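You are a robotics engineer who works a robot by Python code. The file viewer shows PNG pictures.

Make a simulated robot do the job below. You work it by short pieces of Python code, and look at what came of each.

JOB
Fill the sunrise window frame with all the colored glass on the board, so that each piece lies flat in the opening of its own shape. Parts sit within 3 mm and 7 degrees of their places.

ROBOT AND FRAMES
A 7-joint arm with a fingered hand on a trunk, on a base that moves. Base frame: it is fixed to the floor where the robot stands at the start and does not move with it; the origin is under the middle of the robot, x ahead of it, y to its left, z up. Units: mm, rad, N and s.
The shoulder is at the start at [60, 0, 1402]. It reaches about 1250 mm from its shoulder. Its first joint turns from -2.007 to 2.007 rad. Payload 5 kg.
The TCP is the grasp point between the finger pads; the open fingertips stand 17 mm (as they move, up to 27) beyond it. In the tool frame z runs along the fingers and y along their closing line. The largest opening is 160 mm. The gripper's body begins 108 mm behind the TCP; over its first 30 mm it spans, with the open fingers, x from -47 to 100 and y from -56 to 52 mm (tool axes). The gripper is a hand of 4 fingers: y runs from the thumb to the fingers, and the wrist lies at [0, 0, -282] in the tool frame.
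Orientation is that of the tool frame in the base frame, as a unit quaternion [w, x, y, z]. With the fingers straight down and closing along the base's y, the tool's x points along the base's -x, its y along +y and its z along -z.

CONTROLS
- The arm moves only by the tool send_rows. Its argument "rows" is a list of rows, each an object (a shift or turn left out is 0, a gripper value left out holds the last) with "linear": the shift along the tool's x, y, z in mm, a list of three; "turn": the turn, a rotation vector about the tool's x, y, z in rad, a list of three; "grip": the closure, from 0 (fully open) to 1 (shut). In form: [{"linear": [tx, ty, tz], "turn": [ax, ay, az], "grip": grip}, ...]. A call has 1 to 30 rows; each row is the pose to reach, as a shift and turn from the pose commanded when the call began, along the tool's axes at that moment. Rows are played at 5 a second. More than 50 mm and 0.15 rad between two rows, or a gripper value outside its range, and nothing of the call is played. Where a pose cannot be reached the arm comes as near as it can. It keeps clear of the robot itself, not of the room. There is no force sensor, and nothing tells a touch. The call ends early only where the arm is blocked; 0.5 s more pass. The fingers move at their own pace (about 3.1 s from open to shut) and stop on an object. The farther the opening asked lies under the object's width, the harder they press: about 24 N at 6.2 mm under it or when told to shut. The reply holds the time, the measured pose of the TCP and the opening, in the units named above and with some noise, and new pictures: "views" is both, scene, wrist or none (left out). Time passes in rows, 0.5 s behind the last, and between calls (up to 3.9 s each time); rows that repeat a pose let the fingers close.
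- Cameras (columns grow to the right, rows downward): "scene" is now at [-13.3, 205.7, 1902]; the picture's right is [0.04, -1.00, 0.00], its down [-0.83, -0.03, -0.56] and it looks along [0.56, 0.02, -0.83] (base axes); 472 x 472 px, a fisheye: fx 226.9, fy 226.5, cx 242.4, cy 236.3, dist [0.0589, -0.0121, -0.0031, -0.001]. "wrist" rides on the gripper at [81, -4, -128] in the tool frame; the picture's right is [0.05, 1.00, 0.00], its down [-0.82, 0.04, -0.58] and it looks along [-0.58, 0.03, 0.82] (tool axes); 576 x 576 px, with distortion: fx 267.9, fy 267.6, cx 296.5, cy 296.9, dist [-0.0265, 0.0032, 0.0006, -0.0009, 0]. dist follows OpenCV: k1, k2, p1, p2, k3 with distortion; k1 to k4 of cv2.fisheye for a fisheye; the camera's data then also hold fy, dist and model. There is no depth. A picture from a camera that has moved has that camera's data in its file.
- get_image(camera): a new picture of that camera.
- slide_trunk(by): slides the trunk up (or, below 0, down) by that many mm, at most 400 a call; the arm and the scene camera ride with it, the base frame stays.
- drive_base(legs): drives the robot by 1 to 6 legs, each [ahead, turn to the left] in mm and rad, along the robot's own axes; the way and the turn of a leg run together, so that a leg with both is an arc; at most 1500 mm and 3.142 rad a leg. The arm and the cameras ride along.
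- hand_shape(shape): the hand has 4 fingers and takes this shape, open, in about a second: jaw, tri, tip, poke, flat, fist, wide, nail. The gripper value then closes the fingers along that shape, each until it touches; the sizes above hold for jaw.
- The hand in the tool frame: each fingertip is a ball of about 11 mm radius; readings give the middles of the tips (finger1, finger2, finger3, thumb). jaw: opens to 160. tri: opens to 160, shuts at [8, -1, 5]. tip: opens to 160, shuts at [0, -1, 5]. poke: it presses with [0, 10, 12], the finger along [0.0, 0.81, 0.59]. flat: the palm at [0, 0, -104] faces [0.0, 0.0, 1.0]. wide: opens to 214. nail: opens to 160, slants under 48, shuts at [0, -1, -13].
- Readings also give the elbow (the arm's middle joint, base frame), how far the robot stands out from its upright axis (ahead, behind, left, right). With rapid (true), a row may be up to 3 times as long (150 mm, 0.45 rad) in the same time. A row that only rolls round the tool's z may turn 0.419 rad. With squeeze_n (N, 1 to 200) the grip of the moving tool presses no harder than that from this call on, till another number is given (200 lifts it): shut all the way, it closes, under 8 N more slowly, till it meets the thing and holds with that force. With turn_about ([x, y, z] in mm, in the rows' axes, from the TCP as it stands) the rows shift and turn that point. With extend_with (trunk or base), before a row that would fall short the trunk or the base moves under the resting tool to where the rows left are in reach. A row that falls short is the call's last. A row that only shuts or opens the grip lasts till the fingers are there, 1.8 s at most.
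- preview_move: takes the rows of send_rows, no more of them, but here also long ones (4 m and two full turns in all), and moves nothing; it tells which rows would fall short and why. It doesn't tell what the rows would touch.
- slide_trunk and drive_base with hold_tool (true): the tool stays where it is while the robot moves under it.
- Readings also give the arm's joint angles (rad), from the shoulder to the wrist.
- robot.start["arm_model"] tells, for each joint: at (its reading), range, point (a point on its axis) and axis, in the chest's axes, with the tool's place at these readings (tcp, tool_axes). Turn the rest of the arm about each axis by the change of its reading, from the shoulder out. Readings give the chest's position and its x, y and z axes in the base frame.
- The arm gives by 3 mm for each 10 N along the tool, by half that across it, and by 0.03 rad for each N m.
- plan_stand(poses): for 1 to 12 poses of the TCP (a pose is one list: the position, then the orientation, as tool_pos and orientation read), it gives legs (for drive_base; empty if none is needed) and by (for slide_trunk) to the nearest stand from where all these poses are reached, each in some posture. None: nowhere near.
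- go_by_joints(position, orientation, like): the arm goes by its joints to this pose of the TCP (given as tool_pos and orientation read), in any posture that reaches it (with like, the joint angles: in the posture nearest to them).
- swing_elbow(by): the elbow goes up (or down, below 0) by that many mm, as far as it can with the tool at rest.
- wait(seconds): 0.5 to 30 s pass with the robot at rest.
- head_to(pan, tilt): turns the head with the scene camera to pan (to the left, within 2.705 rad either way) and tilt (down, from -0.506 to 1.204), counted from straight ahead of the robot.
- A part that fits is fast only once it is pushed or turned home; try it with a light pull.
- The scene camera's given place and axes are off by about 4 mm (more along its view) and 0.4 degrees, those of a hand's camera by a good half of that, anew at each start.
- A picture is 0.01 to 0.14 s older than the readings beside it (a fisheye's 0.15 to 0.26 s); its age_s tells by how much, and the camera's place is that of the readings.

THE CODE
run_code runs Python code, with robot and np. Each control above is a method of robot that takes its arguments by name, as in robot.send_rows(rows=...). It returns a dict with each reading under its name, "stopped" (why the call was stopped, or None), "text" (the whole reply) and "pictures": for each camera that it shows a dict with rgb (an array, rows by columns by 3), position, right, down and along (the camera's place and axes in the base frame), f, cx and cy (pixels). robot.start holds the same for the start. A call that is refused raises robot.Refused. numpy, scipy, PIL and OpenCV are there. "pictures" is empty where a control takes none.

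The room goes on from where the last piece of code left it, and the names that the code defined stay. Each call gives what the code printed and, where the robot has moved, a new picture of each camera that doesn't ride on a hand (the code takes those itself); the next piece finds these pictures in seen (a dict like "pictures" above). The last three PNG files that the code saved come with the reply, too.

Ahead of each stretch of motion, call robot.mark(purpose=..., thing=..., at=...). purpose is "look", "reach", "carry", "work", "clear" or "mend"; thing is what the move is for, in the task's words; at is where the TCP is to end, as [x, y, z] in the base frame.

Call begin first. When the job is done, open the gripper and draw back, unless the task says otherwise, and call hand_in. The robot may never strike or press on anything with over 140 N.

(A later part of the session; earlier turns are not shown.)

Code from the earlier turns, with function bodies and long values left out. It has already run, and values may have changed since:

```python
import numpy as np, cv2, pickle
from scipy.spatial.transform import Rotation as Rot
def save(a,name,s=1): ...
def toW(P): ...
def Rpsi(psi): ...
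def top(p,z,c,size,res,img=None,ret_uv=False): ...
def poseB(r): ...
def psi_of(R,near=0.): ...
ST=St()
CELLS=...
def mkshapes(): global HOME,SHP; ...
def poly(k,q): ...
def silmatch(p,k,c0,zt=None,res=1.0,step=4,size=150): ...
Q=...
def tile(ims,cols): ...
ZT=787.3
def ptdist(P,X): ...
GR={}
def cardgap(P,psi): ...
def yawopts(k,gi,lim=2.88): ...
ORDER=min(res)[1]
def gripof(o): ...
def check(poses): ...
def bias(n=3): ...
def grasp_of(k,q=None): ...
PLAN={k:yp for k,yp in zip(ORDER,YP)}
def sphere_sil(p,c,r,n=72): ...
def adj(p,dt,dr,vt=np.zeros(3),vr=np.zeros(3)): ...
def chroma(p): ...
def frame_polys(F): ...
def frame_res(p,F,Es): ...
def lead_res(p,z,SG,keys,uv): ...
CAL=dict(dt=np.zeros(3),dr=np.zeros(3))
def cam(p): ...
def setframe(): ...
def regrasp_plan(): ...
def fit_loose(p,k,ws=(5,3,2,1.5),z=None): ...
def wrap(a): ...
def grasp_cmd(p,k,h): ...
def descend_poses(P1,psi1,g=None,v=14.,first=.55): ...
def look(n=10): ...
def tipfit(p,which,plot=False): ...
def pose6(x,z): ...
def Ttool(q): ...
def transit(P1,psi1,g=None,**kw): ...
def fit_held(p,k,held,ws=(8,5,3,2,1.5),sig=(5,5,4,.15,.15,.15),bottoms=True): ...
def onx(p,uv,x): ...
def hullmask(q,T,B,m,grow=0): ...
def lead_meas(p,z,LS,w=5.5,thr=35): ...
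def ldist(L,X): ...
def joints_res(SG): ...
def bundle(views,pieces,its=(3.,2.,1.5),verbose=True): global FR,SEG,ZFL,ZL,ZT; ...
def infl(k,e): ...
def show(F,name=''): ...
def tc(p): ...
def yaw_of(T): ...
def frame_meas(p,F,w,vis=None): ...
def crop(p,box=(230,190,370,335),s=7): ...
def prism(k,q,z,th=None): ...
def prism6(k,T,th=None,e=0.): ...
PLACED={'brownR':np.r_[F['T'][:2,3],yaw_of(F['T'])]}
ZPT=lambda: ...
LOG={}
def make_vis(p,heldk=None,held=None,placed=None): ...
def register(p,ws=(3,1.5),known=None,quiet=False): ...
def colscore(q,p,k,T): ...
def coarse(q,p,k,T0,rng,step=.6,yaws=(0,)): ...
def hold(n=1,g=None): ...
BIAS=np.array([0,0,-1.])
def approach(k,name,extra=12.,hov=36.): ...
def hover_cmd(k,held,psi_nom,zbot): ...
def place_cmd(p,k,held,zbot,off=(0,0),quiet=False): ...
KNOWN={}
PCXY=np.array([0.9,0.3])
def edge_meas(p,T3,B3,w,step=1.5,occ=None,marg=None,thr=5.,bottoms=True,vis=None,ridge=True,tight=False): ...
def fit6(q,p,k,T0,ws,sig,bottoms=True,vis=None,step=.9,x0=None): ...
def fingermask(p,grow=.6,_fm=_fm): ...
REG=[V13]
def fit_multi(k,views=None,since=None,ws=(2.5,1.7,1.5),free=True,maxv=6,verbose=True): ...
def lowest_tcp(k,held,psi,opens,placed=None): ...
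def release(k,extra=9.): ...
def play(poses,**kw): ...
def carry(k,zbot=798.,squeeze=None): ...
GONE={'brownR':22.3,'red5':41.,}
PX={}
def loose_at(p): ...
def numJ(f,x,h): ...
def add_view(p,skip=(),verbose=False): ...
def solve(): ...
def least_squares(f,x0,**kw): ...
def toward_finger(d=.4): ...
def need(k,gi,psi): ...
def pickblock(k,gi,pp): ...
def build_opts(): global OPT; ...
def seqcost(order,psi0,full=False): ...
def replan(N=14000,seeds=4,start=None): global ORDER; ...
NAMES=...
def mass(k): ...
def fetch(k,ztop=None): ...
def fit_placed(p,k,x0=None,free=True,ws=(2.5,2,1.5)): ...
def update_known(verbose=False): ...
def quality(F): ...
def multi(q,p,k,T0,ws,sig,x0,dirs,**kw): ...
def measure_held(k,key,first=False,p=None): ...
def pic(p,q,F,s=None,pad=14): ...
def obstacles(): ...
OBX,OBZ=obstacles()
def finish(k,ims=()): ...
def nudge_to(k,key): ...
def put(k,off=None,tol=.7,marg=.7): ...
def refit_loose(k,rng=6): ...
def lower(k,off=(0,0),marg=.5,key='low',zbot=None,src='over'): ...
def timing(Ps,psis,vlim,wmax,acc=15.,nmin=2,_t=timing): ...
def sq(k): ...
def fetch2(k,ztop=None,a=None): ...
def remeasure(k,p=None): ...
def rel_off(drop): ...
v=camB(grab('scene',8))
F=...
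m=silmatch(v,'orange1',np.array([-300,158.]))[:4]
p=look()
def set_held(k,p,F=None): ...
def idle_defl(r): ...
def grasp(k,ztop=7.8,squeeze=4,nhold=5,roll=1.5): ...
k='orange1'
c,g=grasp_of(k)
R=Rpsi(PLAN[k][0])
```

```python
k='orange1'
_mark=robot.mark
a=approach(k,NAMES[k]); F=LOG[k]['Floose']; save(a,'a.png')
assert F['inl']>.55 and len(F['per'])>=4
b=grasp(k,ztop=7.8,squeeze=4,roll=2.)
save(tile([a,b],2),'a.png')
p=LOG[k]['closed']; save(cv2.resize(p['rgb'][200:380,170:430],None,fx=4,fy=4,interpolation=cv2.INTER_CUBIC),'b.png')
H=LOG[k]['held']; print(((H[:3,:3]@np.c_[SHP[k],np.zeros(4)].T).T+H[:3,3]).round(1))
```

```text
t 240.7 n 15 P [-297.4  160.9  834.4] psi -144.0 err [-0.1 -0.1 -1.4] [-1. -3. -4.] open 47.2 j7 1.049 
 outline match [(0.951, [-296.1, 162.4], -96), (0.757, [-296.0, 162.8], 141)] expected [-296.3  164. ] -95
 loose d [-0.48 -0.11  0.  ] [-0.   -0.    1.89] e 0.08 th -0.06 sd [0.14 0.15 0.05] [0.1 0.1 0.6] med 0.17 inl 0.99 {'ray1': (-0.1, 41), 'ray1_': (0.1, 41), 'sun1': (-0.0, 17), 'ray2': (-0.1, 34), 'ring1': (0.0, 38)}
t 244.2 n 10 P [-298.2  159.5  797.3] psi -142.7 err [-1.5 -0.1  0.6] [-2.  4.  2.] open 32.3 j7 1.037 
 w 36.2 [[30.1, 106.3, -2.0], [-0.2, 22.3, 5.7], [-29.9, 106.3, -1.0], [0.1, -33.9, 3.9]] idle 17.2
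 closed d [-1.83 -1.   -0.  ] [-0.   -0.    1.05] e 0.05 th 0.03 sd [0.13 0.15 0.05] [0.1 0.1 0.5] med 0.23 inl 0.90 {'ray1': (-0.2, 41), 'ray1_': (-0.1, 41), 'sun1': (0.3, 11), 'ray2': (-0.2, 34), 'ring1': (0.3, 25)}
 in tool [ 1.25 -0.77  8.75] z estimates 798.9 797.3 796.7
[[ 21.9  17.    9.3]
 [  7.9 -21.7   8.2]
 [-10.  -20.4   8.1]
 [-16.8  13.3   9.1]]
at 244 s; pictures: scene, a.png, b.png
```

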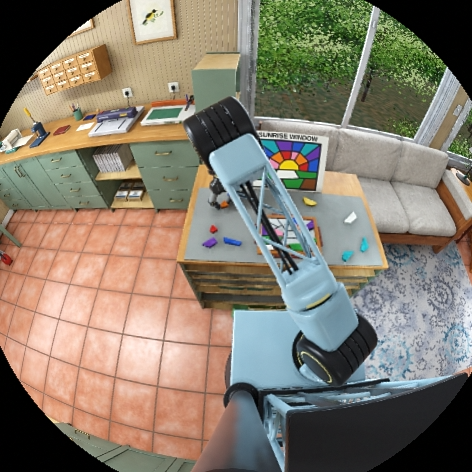

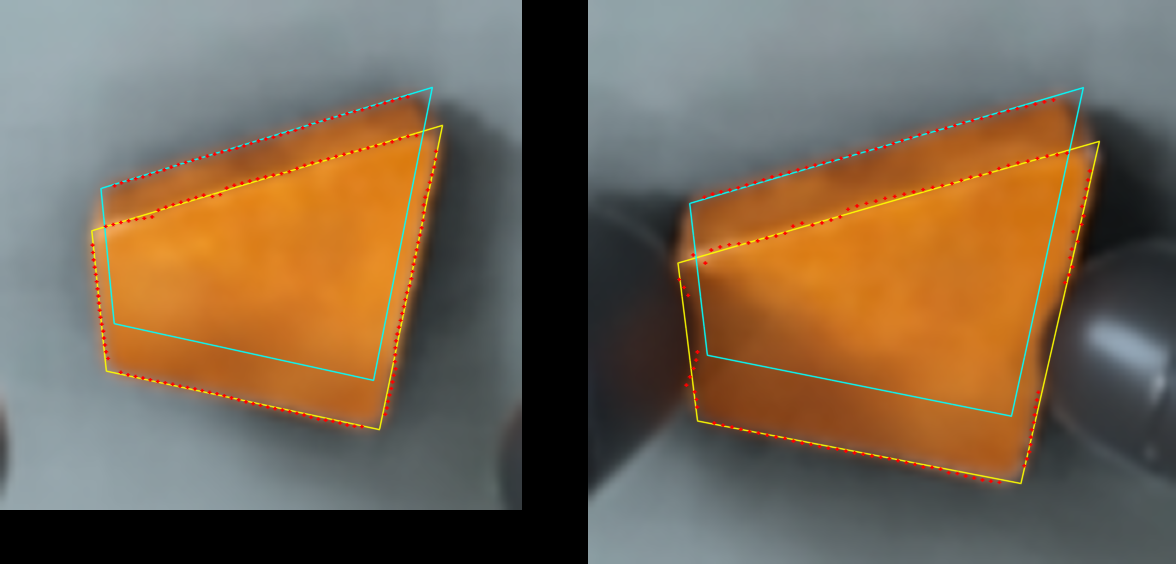

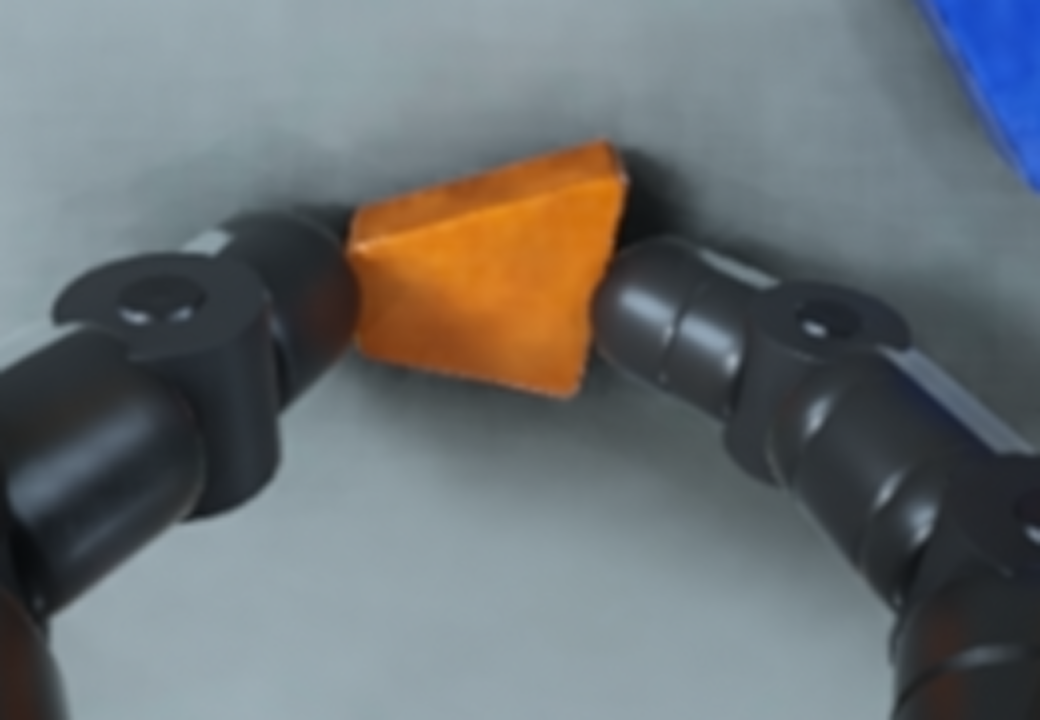

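```python
P0=ST.P.copy()
robot.mark(purpose='carry',thing=NAMES[k],at=toW(np.r_[HOME[k],806]).tolist())
r=play([(P0+[0,0,dz],ST.R,None) for dz in (.8,2,4,7,11)]); print(r['fingertips'],idle_defl(r))
p=look(); LOG[k]['lift']=p; H=LOG[k]['held0']
x0=coarse(tc(p),p,k,H,(1.2,3.),.6)
F=multi(tc(p),p,k,H,(1.8,1.6,1.5),np.array([2,5,1.5,.08,.1,.08]),x0,[np.zeros(2),-x0[:2]]); show(F,' held')
save(cv2.resize(p['rgb'][200:380,170:430],None,fx=4,fy=4,interpolation=cv2.INTER_CUBIC),'b.png'); save(pic(p,tc(p),F),'a.png')
H=F['T']; print(((H[:3,:3]@np.c_[SHP[k],np.zeros(4)].T).T+H[:3,3]).round(1))
```

```text
t 245.6 n 5 P [-297.8  159.2  806. ] psi -142.7 err [-1.1 -0.4 -1.7] [ 4. -2.  0.] open 32.0 j7 1.044 
[[29.7, 106.7, -0.8], [-0.2, 23.9, 5.7], [-29.9, 106.3, -1.0], [0.5, -32.4, 4.5]] 17.0
 held d [ 0.38  0.45 -0.32] [-0.72 -0.16  0.05] e 0.06 th 0.03 sd [0.68 0.27 1.17] [2.1 1.7 0.9] med 0.14 inl 0.93 {'ray1': (0.0, 41), 'ray1_': (-0.1, 41), 'sun1': (-0.9, 3), 'ray2': (-0.0, 34), 'ring1': (-0.1, 31)}
[[ 22.3  17.5   8.9]
 [  8.3 -21.3   8.1]
 [ -9.6 -19.9   8. ]
 [-16.4  13.7   8.6]]
at 246 s; pictures: scene, b.png, a.png
```

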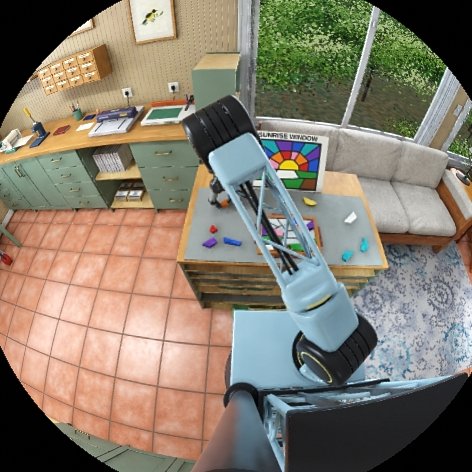

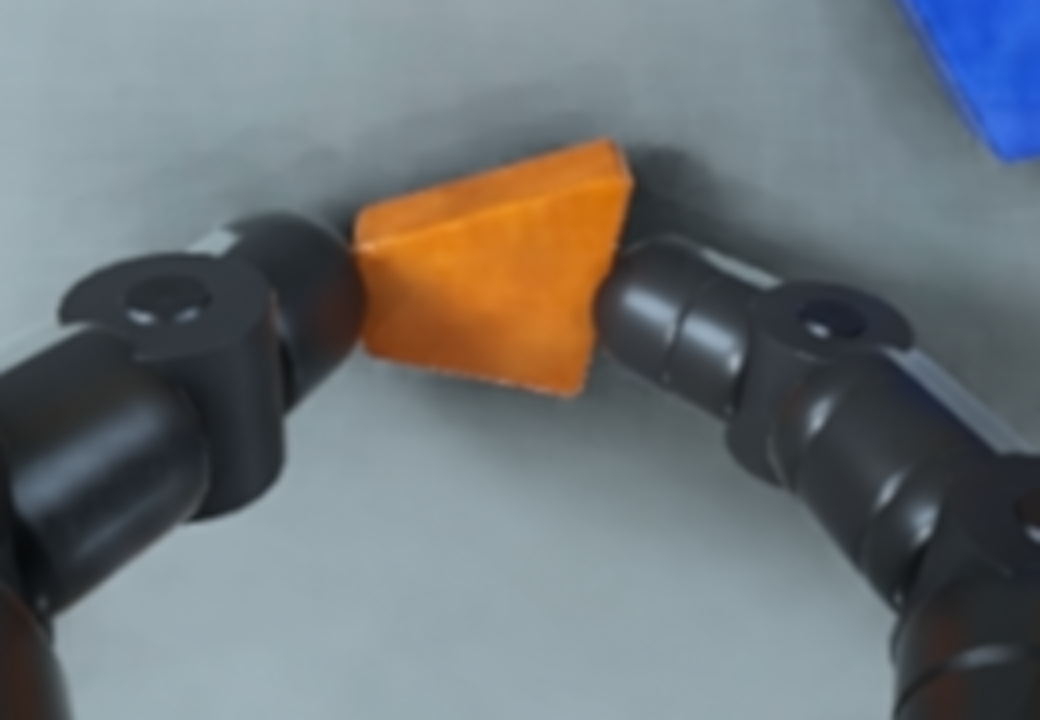

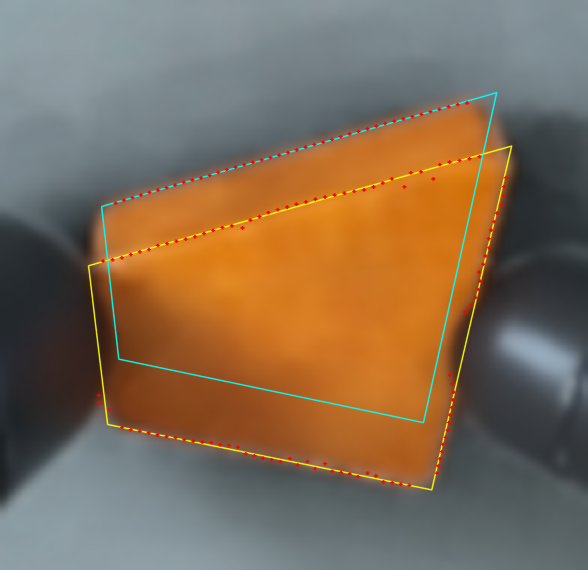

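```python
LOG[k]['held0']=LOG[k]['held']=F['T']
c=carry(k); save(c,'a.png')
```

```text
t 249.5 n 17 P [-29.9  23.5 819.1] psi -49.6 err [-0.4 -0.1 -1.2] [ 1. -2. -5.] open 31.9 j7 -0.627 
  [[29.7, 106.7, -0.8], [-0.2, 23.9, 5.7], [-29.9, 106.3, -1.0], [0.5, -32.4, 4.5]]
 held d [-0.03  0.33  0.16] [ 0.57 -0.04  0.83] e -0.19 th 0.18 sd [0.3  0.14 0.45] [1.1 1.2 0.7] med 0.32 inl 0.72 {'ray1': (0.0, 38), 'ray1_': (-0.5, 41), 'sun1': (0.2, 9), 'ray2': (-0.3, 34), 'ring1': (0.2, 30)}
 reg [ 0.63 -1.04 -0.82] [-0.6  1.7 -0.7] [(51, 0.05), (211, 0.13), (389, 0.13)] sd [0.06 0.06 0.08] act-cmd [ 0.1 -0.1 -1.3] [-2. -0. -5.]
 piece-home [ 0.05 -0.02] yaw -1.14 bottom z 797.5 tilt [-1.3  1. ] worst corner 0.53
at 249 s; pictures: scene, a.png
```

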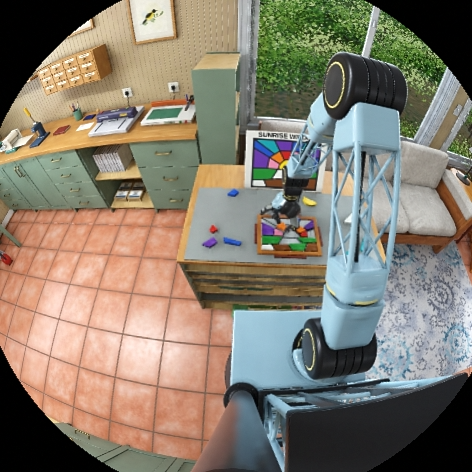

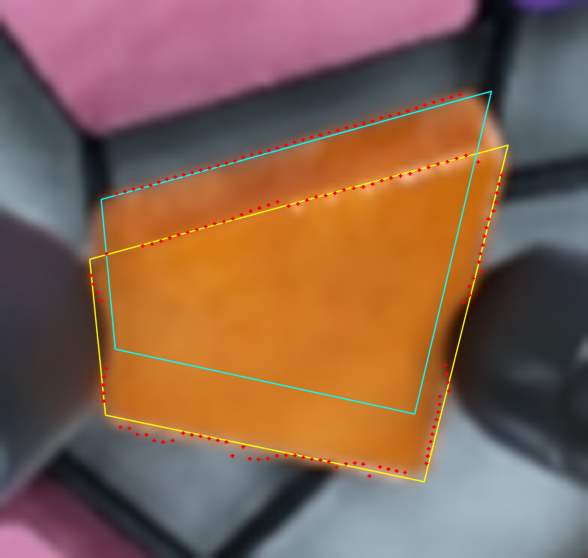

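```python
dev=put('orange1'); print('dev',dev)
update_known()
def idle_clear(k):
    c,g=grasp_of(k); R=Rpsi(PLAN[k][0]); d=99
    for sx in (-30,30):
        for y in (100,112,123):
            X=c+R[:2,:2]@np.array([sx,y])
            for j in Q:
                if j!=k: d=min(d,float(ptdist(poly(j,PLACED[j] if j in PLACED else Q[j]),X[None])[0]))
            d=min(d,float(np.hypot(max(abs(X[0])-145,0),max(abs(X[1])-115,0))),280-X[1])
    return d
for j in ORDER:
    if j not in PLACED: print(j,'idle clear %.0f'%idle_clear(j),[([CELLS[j][e] for e in g['edges']],round(g['w']),round(g['ang']),round(g['com'],1),round(g['marg'],1),g['nb']) for g in GR[j]])
print(SHP['tealL'].round(1),CELLS['tealL'],grasp_of('tealL'))
```

```text
lowest TCP (finger, thumb, idle) [804.6 803.4 800.1] bottom 783.8, drop 3.0
t 250.5 n 5 P [-31.1  24.5 806.8] psi -48.6 err [-1.6  0.9  0.3] [ 1.  4. -3.] open 32.2 j7 -0.644 
 held d [-0.06 -0.06 -0.01] [-0.   -0.08  0.02] e -0.14 th 0.16 sd [0.13 0.11 0.14] [0.2 0.4 0.2] med 0.30 inl 0.90 {'ray1': (0.1, 41), 'ray1_': (-0.3, 41), 'sun1': (0.3, 9), 'ray2': (-0.2, 34), 'ring1': (0.4, 29)}
 reg [-0.56  0.56 -0.53] [-0.8  1.5 -0.4] [(45, 0.05), (188, 0.11), (387, 0.13)] sd [0.06 0.06 0.08] act-cmd [ 0.2  0.2 -0.8] [ 1.  7. -5.]
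 piece-home [0.1  0.47] yaw -0.16 bottom z 784.2 tilt [-1.   0.8] worst corner 0.55
 off [0.01 0.17] miss 0.39
t 252.0 n 1 P [-29.8  23.7 806.1] psi -48.6 err [-0.2  0.  -0.4] [-1.  4. -3.] open 49.0 j7 -0.642 
 reg [-0.18 -0.49 -0.18] [-0.6  1.9 -0.2] [(53, 0.06), (200, 0.13), (393, 0.15)] sd [0.06 0.05 0.07] act-cmd [ 0.2 -0.1 -1.5] [-1.  6. -6.]
 placed, free d [0.86 0.4  0.47] [-1.8  -0.33  0.45] e 0.02 th 0.00 sd [0.52 0.44 1.1 ] [1.5 1.6 0.8] med 0.14 inl 0.95 {'ray1': (0.0, 41), 'sun1': (-0.0, 17), 'ray2': (0.0, 34), 'ring1': (-0.1, 38)}
 placed, flat d [1.16 0.56 0.  ] [-0.    0.    0.74] e 0.01 th 0.00 sd [0.15 0.13 0.05] [0.1 0.1 0.6] med 0.19 inl 0.93 {'ray1': (0.2, 41), 'sun1': (-0.2, 17), 'ray2': (0.2, 34), 'ring1': (-0.1, 38)}
 shift in tool axes [-1.25 -0.34 -0.01]
 moved on release (tool axes) [-0.87 -0.66] hand moved [ 0.2  -0.24  0.69] yaw 0.90
 worst corner now 1.58
dev 1.5785066197615651
tealL idle clear 31 [(['top', 'dg1'], 32, 17, np.float64(0.0), np.float64(8.6), ['blueL']), (['ray2', 'dg1'], 34, 18, np.float64(0.9), np.float64(6.4), ['blueL', 'purpleT'])]
yellow idle clear 0 [(['sun2', 'H'], 35, 12, np.float64(0.7), np.float64(7.1), ['red2', 'whiteM']), (['sun3', 'H'], 36, 18, np.float64(0.5), np.float64(5.1), ['red2', 'pink3', 'whiteM']), (['sun0', 'sun5'], 69, 14, np.float64(3.6), np.float64(4.3), ['pink0', 'orange1', 'orange4', 'red5'])]
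purpleT idle clear 36 [(['top', 'ring2'], 33, 2, np.float64(0.0), np.float64(15.5), ['red2']), (['ray3', 'ray2'], 49, 17, np.float64(0.0), np.float64(9.3), ['tealL', 'blueT'])]
blueL idle clear 49 [(['dg1', 'ray1'], 19, 3, np.float64(0.0), np.float64(29.1), ['purpleL', 'tealL'])]
red2 idle clear 91 [(['ring2', 'sun2'], 28, 6, np.float64(0.0), np.float64(7.7), ['purpleT', 'yellow']), (['ray3', 'ray2'], 28, 17, np.float64(0.0), np.float64(10.3), ['orange1', 'pink3'])]
blueR idle clear -64 [(['ring5', 'right'], 34, 0, np.float64(0.0), np.float64(12.1), ['orange4', 'red5']), (['ray5', 'H'], 41, 14, np.float64(0.0), np.float64(10.6), ['purpleR', 'greenR'])]
tealR idle clear 53 [(['ray4', 'dg2'], 33, 11, np.float64(0.0), np.float64(7.7), ['blueT', 'purpleR'])]
whiteM idle clear 9 [(['H', 'Lo'], 31, 3, np.float64(0.0), np.float64(28.8), ['yellow', 'brownL', 'greenB'])]
[[ 14.5  17.8]
 [-50.5  18.6]
 [ 18.8 -28.9]
 [ 34.4 -18.1]] ['top', 'dg1', 'ring1', 'ray2'] (array([371.08757766, -50.37855731]), {'edges': (0, 1), 'th': np.float64(1.2566370614359172), 'c': array([-2.17692345,  3.33192928]), 'balls': array([[  6.0234522 ,  28.5700904 ],
       [-10.37729909, -21.90623185]]), 'w': np.float64(31.673946066437118), 'marg': np.float64(8.635799378836202), 'ang': np.float64(17.460777174083947), 'com': np.float64(0.009815550805098994), 'cost': np.float64(2.297750453336349), 'nb': ['blueL'], 'fr': True, 'pk': {}})
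at 252 s; pictures: scene, b.png
```

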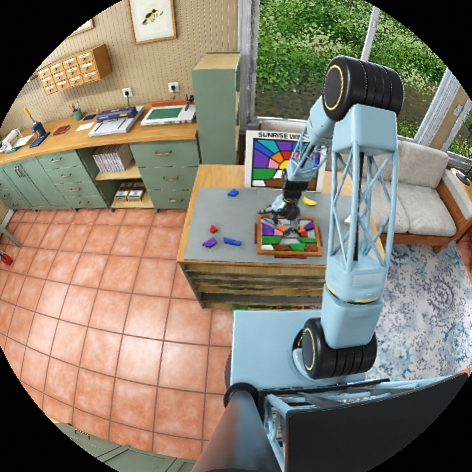

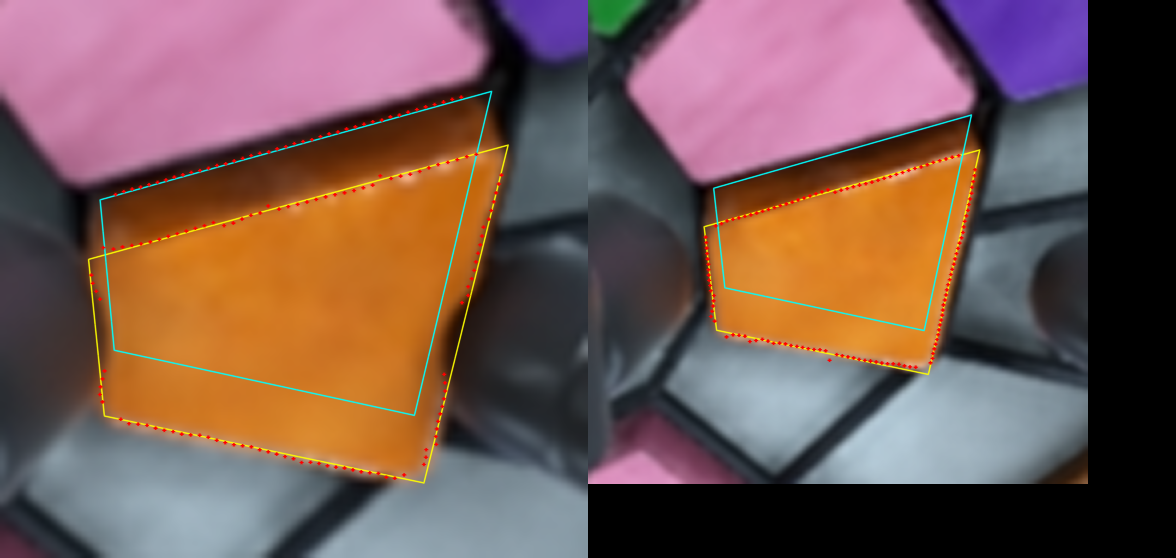

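```python
def carry(k,zbot=798.,squeeze=None,gentle=False):
    P1,ps1=hover_cmd(k,LOG[k]['held'],PLAN[k][1],zbot)
    pre=[(ST.P+[0,0,dz],ST.R,None) for dz in (.8,2.2)] if gentle else []
    poses=pre+transit(P1-BIAS,ps1,None,slow=8.,zc=840.,wmax=.149,P0=pre[-1][0] if pre else None); t=check(poses[:30])['text']; assert t.startswith('every row'),t
    robot.mark(purpose='carry',thing=LOG[k]['name'],at=toW(P1-[0,0,12]).tolist())
    r=play(poses,**({'squeeze_n':squeeze} if squeeze else {})); print(' ',r['fingertips'])
    assert r['opening']>grasp_of(k)[1]['w']-12,'piece lost'
    a=measure_held(k,'over',True); REG.append(LOG[k]['over']); return a
def testlift(k):
    P0=ST.P.copy(); robot.mark(purpose='carry',thing=NAMES[k],at=toW(np.r_[HOME[k],808]).tolist())
    r=play([(P0+[0,0,dz],ST.R,None) for dz in (.8,2.2,5,10)]); print(r['fingertips'],idle_defl(r))
    assert r['opening']>grasp_of(k)[1]['w']-12,'piece lost'
    p=look(); LOG[k]['lift']=p; H=LOG[k]['held0']; x0=coarse(tc(p),p,k,H,(1.2,3.),.6)
    F=multi(tc(p),p,k,H,(1.8,1.6,1.5),np.array([2,5,1.,.06,.1,.08]),x0,[np.zeros(2),-x0[:2]]); show(F,' lifted')
    LOG[k]['held0']=LOG[k]['held']=F['T']; return pic(p,tc(p),F)
def grip(k,squeeze):
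    a=approach(k,NAMES[k]); F=LOG[k]['Floose']; save(a,'a.png')
    assert F['inl']>.55 and len(F['per'])>=len(SHP[k])-(len(SHP[k])>4),'loose fit doubtful'
    b=grasp(k,ztop=7.9,squeeze=squeeze,roll=0.); save(tile([a,b],2),'a.png'); w=grasp_of(k)[1]['w']
    assert w-8<ST.r['opening']<w+.9,'grip doubtful'
    return [a,b]
def fetch(k,close=4.):
    ims=grip(k,close); c=carry(k,squeeze=sq(k) if sq(k)>close else None,gentle=True); save(tile(ims+[c],3),'a.png')
k='tealL'; ims=grip(k,5.); c=testlift(k); save(tile(ims+[c],3),'a.png')
```

```text
t 255.5 n 15 P [372.  -51.1 834. ] psi -12.7 err [ 0.5 -1.5 -1.8] [ 2.  0. -2.] open 43.2 j7 -1.77 
 loose d [-0.38  1.81  0.  ] [ 0.   -0.    0.13] e 0.07 th 0.00 sd [0.16 0.35 0.05] [0.1 0.1 0.4] med 0.14 inl 0.93 {'top': (-0.1, 65), 'dg1': (-0.0, 86), 'ring1': (-0.5, 16), 'ray2': (0.2, 42)}
t 258.2 n 10 P [369.7 -46.3 797.2] psi -12.5 err [-1.2  1.6  0.4] [6. 6. 5.] open 32.7 j7 -1.758 
 w 31.7 [[29.7, 125.7, -14.6], [-0.2, 29.7, 7.7], [-29.3, 125.4, -15.7], [-0.2, -28.5, 4.4]] idle -2.1
t 258.8 n 2 P [369.8 -46.2 797.1] psi -12.5 err [-1.1  1.7  0.3] [6. 6. 5.] open 32.3 j7 -1.758 
   [[29.7, 125.7, -14.6], [-0.2, 28.5, 6.8], [-29.3, 125.4, -15.7], [-0.2, -28.5, 4.4]] idle -2.1
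t 259.7 n 2 P [371.6 -47.4 795.6] psi -12.5 err [ 0.6  0.5 -1.2] [ 6. -4.  3.] open 30.1 j7 -1.747 
   [[29.8, 115.5, -8.2], [-0.1, 23.6, 5.9], [-30.7, 112.4, -3.7], [-0.4, -25.6, 2.5]] idle 9.5
 closed d [-0.23 -0.71 -0.  ] [-0.   -0.   -0.83] e -0.07 th 0.11 sd [0.17 0.25 0.05] [0.1 0.1 0.3] med 0.41 inl 0.64 {'top': (-0.0, 50), 'dg1': (0.2, 72), 'ring1': (-0.9, 16), 'ray2': (0.1, 42), 'ray2_': (-0.6, 42)}
 in tool [4.87 3.28 7.64] z estimates 796.8 795.6 796.8
t 261.0 n 4 P [372.1 -47.4 804.1] psi -12.5 err [ 1.1  0.5 -2.7] [ 4. -2.  3.] open 26.8 j7 -1.754 
[[30.0, 108.6, -3.4], [-0.3, 24.9, 5.5], [-30.0, 112.0, -4.8], [0.0, -26.1, 4.0]] 13.200000000000003
 lifted d [0.82 0.49 0.4 ] [ 2.33  0.4  -0.19] e -0.12 th -0.11 sd [0.46 0.16 0.86] [1.6 1.1 0.3] med 0.27 inl 0.82 {'top': (0.0, 59), 'dg1': (0.1, 76), 'ring1': (-0.3, 15), 'ray2': (-0.0, 42), 'ray2_': (0.4, 41)}
at 261 s; pictures: scene, a.png
```

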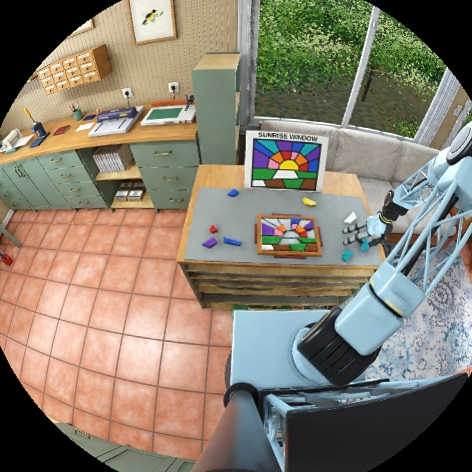

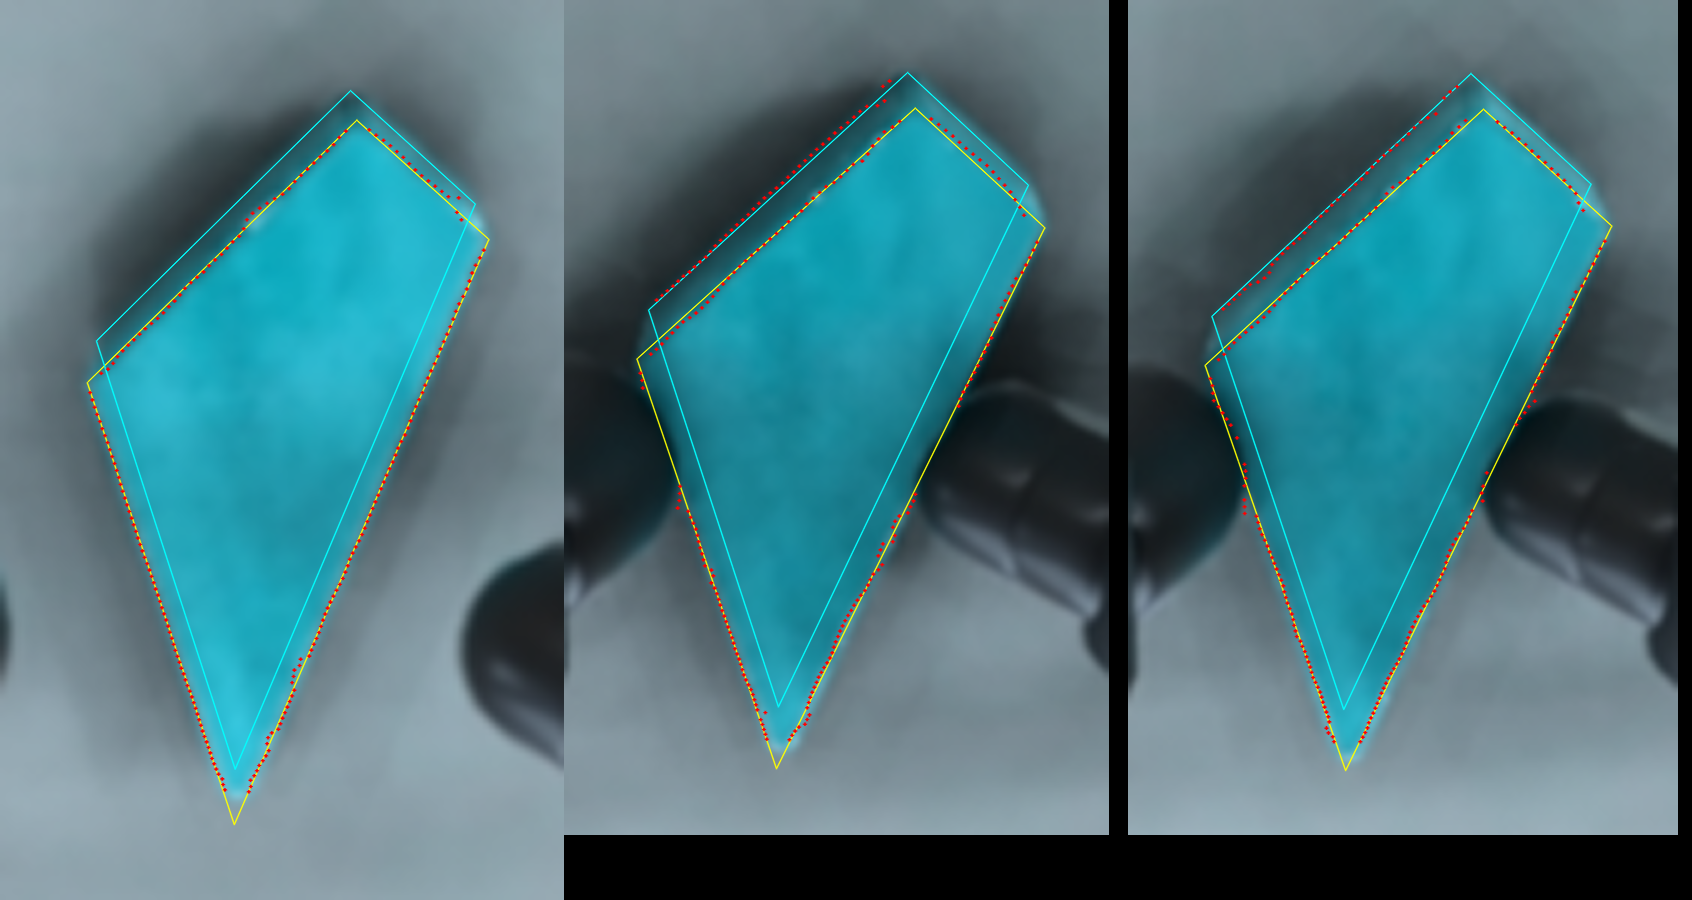

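```python
p=look(); F=fit6(tc(p),p,k,LOG[k]['held'],(1.6,1.5),np.array([2,2,.3,.02,.05,.05])); show(F,' again')
assert np.abs(F['x'][:3]).max()<.6,'creeping'
LOG[k]['held0']=LOG[k]['held']=F['T']
c=carry(k); save(c,'a.png')
for j in ('purpleR','orange1','blueT'): fit_multi(j)
```

```text
again d [0.05 0.03 0.02] [0.28 0.04 0.04] e -0.11 th -0.12 sd [0.25 0.13 0.29] [1.  1.  0.3] med 0.26 inl 0.84 {'top': (0.0, 59), 'dg1': (0.1, 75), 'ring1': (-0.3, 14), 'ray2': (0.0, 42), 'ray2_': (0.4, 40)}
t 264.9 n 17 P [-67.6  73.5 819.6] psi 72.8 err [-0.5  1.  -0.4] [4. 1. 0.] open 25.9 j7 -2.162 
  [[30.1, 99.9, 1.9], [-0.1, 24.7, 5.7], [-30.1, 104.4, 1.6], [0.5, -25.1, 3.8]]
 held d [-0.36 -0.13 -0.09] [ 0.46 -1.78 -0.02] e -0.04 th -0.06 sd [0.32 0.16 0.46] [1.  1.2 0.4] med 0.32 inl 0.73 {'top': (-0.1, 50), 'dg1': (0.0, 76), 'ring1': (-0.4, 16), 'ray2': (0.2, 40), 'ray2_': (0.2, 41)}
 reg [-0.68 -0.85 -0.38] [-0.2 -1.  -1.4] [(51, 0.21), (64, 0.12), (293, 0.15)] sd [0.11 0.08 0.15] act-cmd [-0.8  0.6 -2.2] [ 5.  1. -2.]
 piece-home [-1.19  1.3 ] yaw -0.13 bottom z 796.9 tilt [ 0.4 -3.3] worst corner 1.83
purpleR  3 views  dxy [0.57 1.28] yaw 0.4 dz 0.70±0.30 tilt [2.6 1. ] ± [0.9 0.9] corners [-0.   2.   0.7 -0.2] e 0.02 med 0.31
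orange1  2 views  dxy [0.79 0.09] yaw 0.8 dz 0.99±0.30 tilt [-1.3  0.2] ± [1.5 1.3] corners [1.1 1.4 1.1 0.5] e -0.00 med 0.26
blueT    4 views  dxy [-0.44  0.51] yaw 0.2 dz 0.52±0.23 tilt [0.3 0.8] ± [0.8 0.9] corners [0.3 0.8 0.7 0.3] e 0.03 med 0.25
at 265 s; pictures: scene, a.png
```

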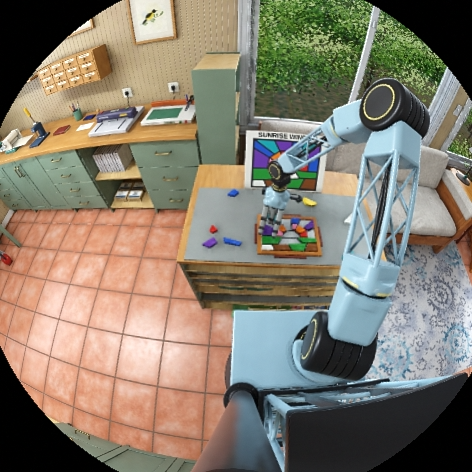

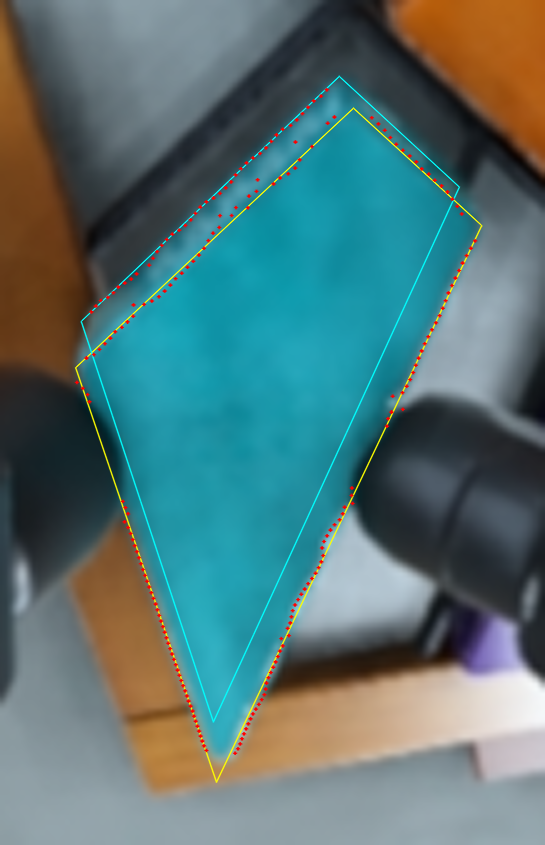

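```python
dev=put('tealL'); print('dev',dev)
```

```text
lowest TCP (finger, thumb, idle) [803.1 808.7 809.1] bottom 789.0, drop 8.1
t 265.7 n 4 P [-68.1  71.4 811. ] psi 72.9 err [-1.3  0.1 -0.4] [ 1.  1. -4.] open 25.9 j7 -2.154 
 held d [ 0.03 -0.06  0.01] [-0.01 -0.01  0.03] e -0.02 th -0.08 sd [0.15 0.11 0.15] [0.2 0.4 0.1] med 0.22 inl 0.82 {'top': (-0.1, 49), 'dg1': (0.0, 74), 'ring1': (-0.0, 18), 'ray2': (-0.2, 39), 'ray2_': (0.1, 42)}
 reg [-0.49 -0.39 -0.23] [ 0.2 -0.8 -1.2] [(52, 0.18), (68, 0.08), (263, 0.16)] sd [0.1  0.08 0.13] act-cmd [-0.   0.4 -2.5] [ 4.  0. -4.]
 piece-home [-0.1  -0.04] yaw -0.18 bottom z 788.0 tilt [ 0.3 -3.2] worst corner 0.21
 off [-0.41 -0.21] miss 0.50
t 267.4 n 1 P [-68.2  71.3 811.1] psi 72.9 err [-1.4  0.  -0.3] [ 1.  1. -4.] open 38.6 j7 -2.154 
 reg [-0.48 -0.32 -0.14] [ 0.2 -0.7 -1.3] [(51, 0.18), (75, 0.08), (287, 0.18)] sd [0.11 0.07 0.13] act-cmd [-0.1  0.4 -2.4] [ 5.  0. -4.]
 placed, free d [ 3.13 -0.47  1.4 ] [ 0.39  1.92 -0.81] e 0.29 th 0.00 sd [0.56 0.26 1.21] [2.4 1.9 0.4] med 0.57 inl 0.52 {'top': (-0.2, 66), 'dg1': (-0.7, 82), 'ring1': (-0.7, 13), 'ray2': (-0.0, 42)}
 placed, flat d [ 2.47 -0.25  0.  ] [ 0.    0.   -0.93] e 0.47 th 0.00 sd [0.29 0.23 0.05] [0.1 0.1 0.4] med 0.56 inl 0.54 {'top': (-0.4, 66), 'dg1': (-0.6, 81), 'ring1': (-1.0, 13), 'ray2': (-0.1, 43)}
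 shift in tool axes [ 2.44 -0.5  -0.  ]
 moved on release (tool axes) [ 2.49 -0.63] hand moved [-0.06  0.01 -0.1 ] yaw -0.75
 worst corner now 2.84
dev 2.8430098365548933
at 267 s; pictures: scene, b.png
```

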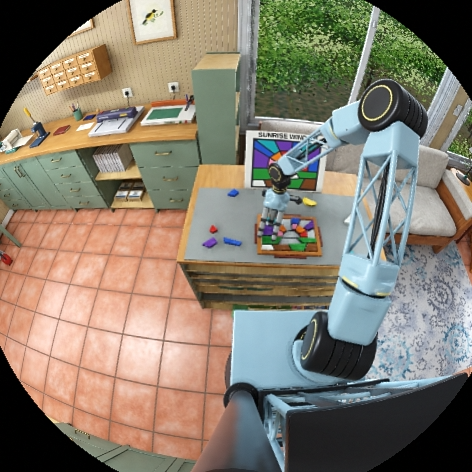

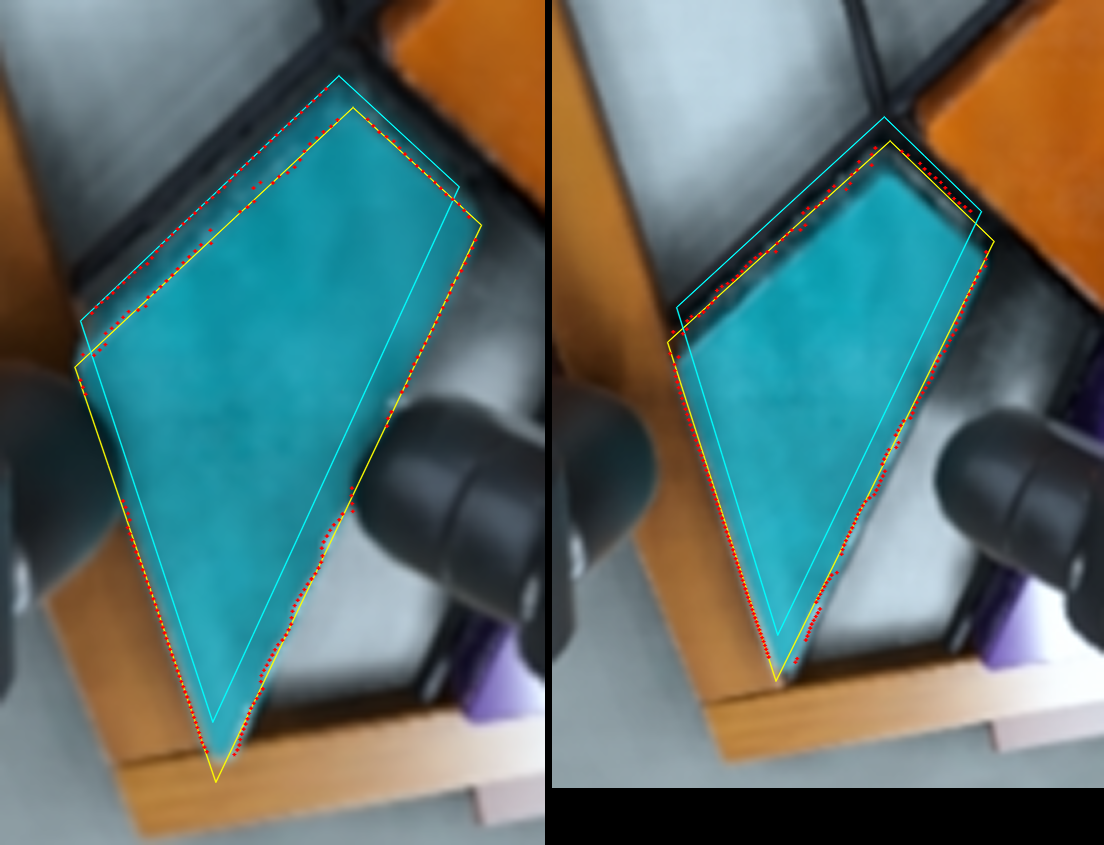

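```python
p=LOG[k]['after']; q=cam(p); T0=pose6(np.r_[HOME[k],0],ZPT())
ims=[]
for x0 in ([0,0],[-1,0]):
  for sig in (np.array([3,3,.05,.001,.001,.1]),np.array([3,3,2,.1,.1,.1])):
    F=fit6(q,p,k,T0,(1.5,1.3,1.2),sig,x0=np.r_[x0,np.zeros(6)],bottoms=False); show(F,str(x0))
    if x0==[0,0]: ims.append(pic(p,q,F,pad=28))
save(tile(ims,2),'b.png')
```

```text
[0, 0] d [-0.71  0.59  0.  ] [ 0.   -0.   -0.63] e 0.01 th 0.00 sd [0.28 0.2  0.05] [0.1 0.1 0.4] med 0.26 inl 0.75 {'top': (-0.1, 64), 'dg1': (0.1, 80), 'ring1': (-0.9, 9), 'ray2': (0.3, 42)}
[0, 0] d [-0.36  0.35  0.46] [ 3.16 -1.5  -0.74] e 0.01 th 0.00 sd [0.66 0.23 1.34] [2.  1.7 0.4] med 0.18 inl 0.81 {'top': (-0.0, 64), 'dg1': (0.0, 81), 'ring1': (-0.1, 13), 'ray2': (0.1, 42)}
[-1, 0] d [-1.    0.72  0.  ] [ 0.   0.  -0.2] e 0.03 th 0.00 sd [0.26 0.21 0.05] [0.1 0.1 0.4] med 0.13 inl 0.94 {'top': (-0.0, 64), 'dg1': (0.0, 82), 'ring1': (-1.3, 3), 'ray2': (0.2, 42)}
[-1, 0] d [-0.59  0.36  0.51] [ 2.83 -0.26 -0.47] e 0.01 th 0.00 sd [0.64 0.22 1.34] [2.  1.6 0.4] med 0.11 inl 0.96 {'top': (-0.0, 64), 'dg1': (0.0, 85), 'ring1': (-0.1, 13), 'ray2': (0.1, 42)}
at 267 s; pictures: b.png
```

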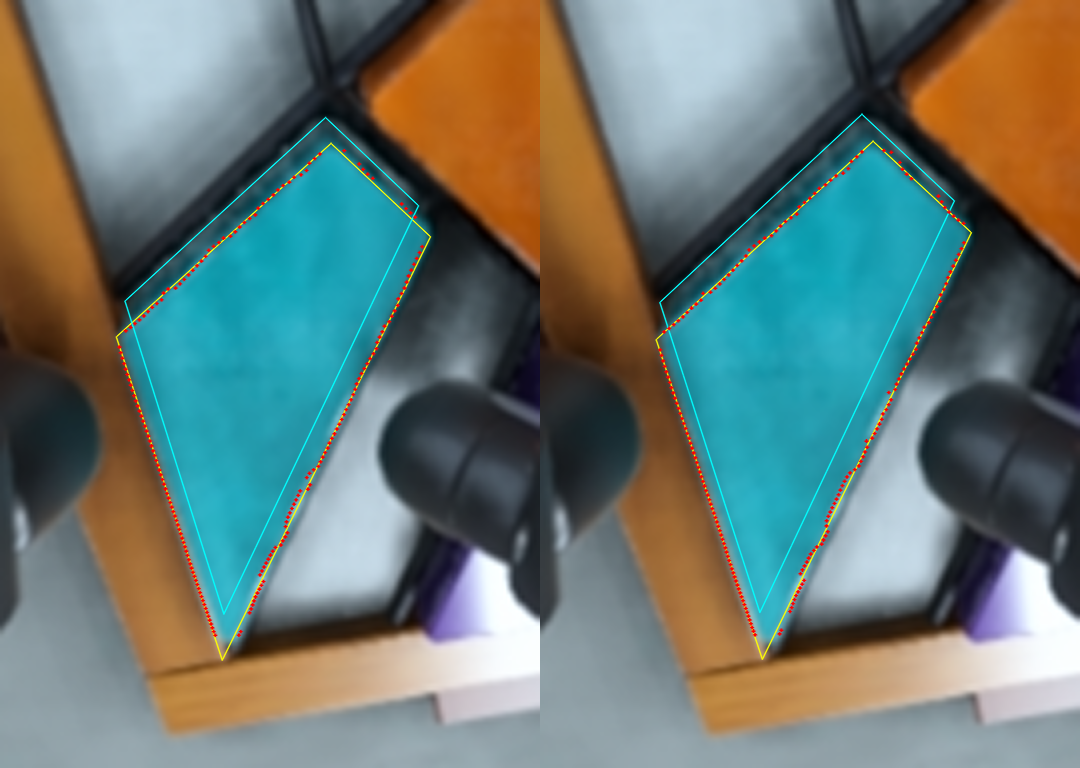

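```python
def fit_placed(p,k,x0=None,free=True,ws=(1.8,1.5,1.3)):
    q=cam(p); T0=pose6(np.r_[HOME[k],0],ZPT()); x=coarse(q,p,k,T0,(2.4,2.4),.6); ex=q['Rt'][:2,0]
    sig=np.array([2,2,1.5,.06,.06,.05]) if free else np.array([2,2,.05,.001,.001,.05])
    Fs=[fit6(q,p,k,T0,ws,sig,x0=np.r_[d,np.zeros(6)],bottoms=False) for d in (x[:2],np.zeros(2),-ex*1.1,ex*1.1,x[:2]-ex*1.5)]
    return max(Fs,key=quality)
F2=fit_placed(p,k,free=False); show(F2,'flat'); PLACED[k]=np.r_[F2['T'][:2,3],yaw_of(F2['T'])]
update_known()
def idle_report(j,pp=None):
    c,g=grasp_of(j); pp=PLAN[j][0] if pp is None else pp; R=Rpsi(pp); out=[]
    for sx in (-30,30):
        X=np.array([c+R[:2,:2]@np.array([sx,y]) for y in (104,114,124)])
        d={i:round(float(ptdist(poly(i,PLACED[i] if i in PLACED else Q[i]),X).min())) for i in SHP if i!=j}
        m=np.linalg.norm(OBX[:,None]-X[None],axis=2).min(1)<8
        out.append((X[1].round(0).tolist(),{i:v for i,v in d.items() if v<20},float(OBZ[m].max().round(1)) if m.any() else None))
    print(j,round(np.degrees(pp)),out,'card %.0f'%cardgap(c,pp))
for j in ORDER:
    if j not in PLACED: idle_report(j)
print([(round(np.degrees(a)),round(np.degrees(b))) for a,b in yawopts('yellow',0)],[(round(np.degrees(a)),round(np.degrees(b))) for a,b in yawopts('blueR',0)])
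```

```text
flat d [-0.7   0.61  0.  ] [ 0.   -0.   -0.62] e -0.01 th 0.00 sd [0.29 0.2  0.05] [0.1 0.1 0.4] med 0.28 inl 0.72 {'top': (-0.1, 64), 'dg1': (0.1, 81), 'ring1': (-1.0, 9), 'ray2': (0.4, 42)}
yellow 69 [([61.0, 101.0], {'blueT': 7}, 787.4), ([117.0, 79.0], {'purpleR': 1}, 787.4)] card 45
purpleT -49 [([-393.0, 42.0], {}, None), ([-438.0, 3.0], {}, None)] card 285
blueL -103 [([-196.0, 51.0], {}, None), ([-255.0, 65.0], {}, None)] card 187
red2 -131 [([-242.0, 75.0], {}, None), ([-287.0, 115.0], {}, None)] card 157
blueR -41 [([-324.0, 338.0], {}, None), ([-364.0, 292.0], {}, None)] card 66
tealR -216 [([334.0, -198.0], {}, None), ([369.0, -150.0], {}, None)] card 328
whiteM -228 [([392.0, -0.0], {}, None), ([436.0, 40.0], {}, None)] card 157
[(69, -81)] [(-41, -181)]
at 267 s; pictures: none, as the robot has not moved
```

```python
def grip(k,squeeze,roll=0.):
    a=approach(k,NAMES[k]); F=LOG[k]['Floose']; save(a,'a.png')
    assert F['inl']>.55 and len(F['per'])>=len(SHP[k])-(len(SHP[k])>4),'loose fit doubtful'
    b=grasp(k,ztop=7.9+roll*.55,squeeze=squeeze,roll=roll); save(tile([a,b],2),'a.png'); w=grasp_of(k)[1]['w']
    assert w-8<ST.r['opening']<w+.9,'grip doubtful'
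    assert idle_defl(ST.r)>6,'no squeeze yet'
    return [a,b]
k='yellow'; ims=grip(k,3.3,roll=2.); c=testlift(k); save(tile(ims+[c],3),'a.png')
```

```text
t 269.9 n 10 P [127.4 196.8 834.2] psi 69.2 err [-1.3 -0.5 -1.6] [4. 4. 5.] open 44.6 j7 -2.517 
 loose d [-0.4  0.   0. ] [ 0.   -0.    0.52] e 0.04 th 0.06 sd [0.16 0.15 0.05] [0.1 0.1 0.5] med 0.12 inl 0.96 {'H': (0.0, 79), 'sun5': (-0.0, 13), 'sun4': (0.1, 24), 'sun3': (0.0, 13), 'sun2': (-0.1, 21), 'sun1': (0.3, 19), 'sun0': (-0.0, 14), 'sun0_': (-0.2, 14)}
t 273.1 n 10 P [129.2 197.1 797.9] psi 69.5 err [ 0.9 -0.  -0. ] [6. 1. 2.] open 31.2 j7 -2.519 
 w 34.8 [[30.0, 111.1, -3.4], [0.3, 24.1, 6.7], [-30.6, 110.7, -3.6], [-0.4, -30.2, 3.8]] idle 12.6
 closed d [-0.03  1.96  0.  ] [0.01 0.01 0.02] e 0.17 th 0.14 sd [0.14 0.13 0.05] [0.1 0.1 0.4] med 0.17 inl 0.88 {'H': (0.1, 62), 'sun5': (-0.3, 13), 'sun4': (0.0, 24), 'sun3': (0.1, 14), 'sun2': (0.1, 11), 'sun1': (0.1, 18), 'sun0': (-0.2, 15), 'sun0_': (-0.6, 15)}
 in tool [-1.3  -4.21  8.84] z estimates 797.6 797.9 797.9
t 274.4 n 4 P [128.1 196.9 806.5] psi 69.5 err [-0.2 -0.2 -1.4] [3. 1. 2.] open 31.1 j7 -2.524 
[[30.0, 111.1, -3.4], [0.3, 24.1, 6.7], [-29.9, 111.0, -3.6], [-0.1, -29.3, 4.4]] 12.450000000000003
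 lifted d [-0.    0.32  0.15] [ 1.47 -1.02  0.35] e -0.12 th 0.15 sd [0.49 0.13 0.85] [1.1 0.7 0.4] med 0.29 inl 0.72 {'H': (0.2, 55), 'sun5': (-0.0, 13), 'sun4': (0.0, 24), 'sun3': (-0.2, 13), 'sun2': (0.2, 12), 'sun1': (-0.3, 19), 'sun0': (-0.0, 14), 'sun0_': (-1.0, 14)}
at 274 s; pictures: scene, a.png
```

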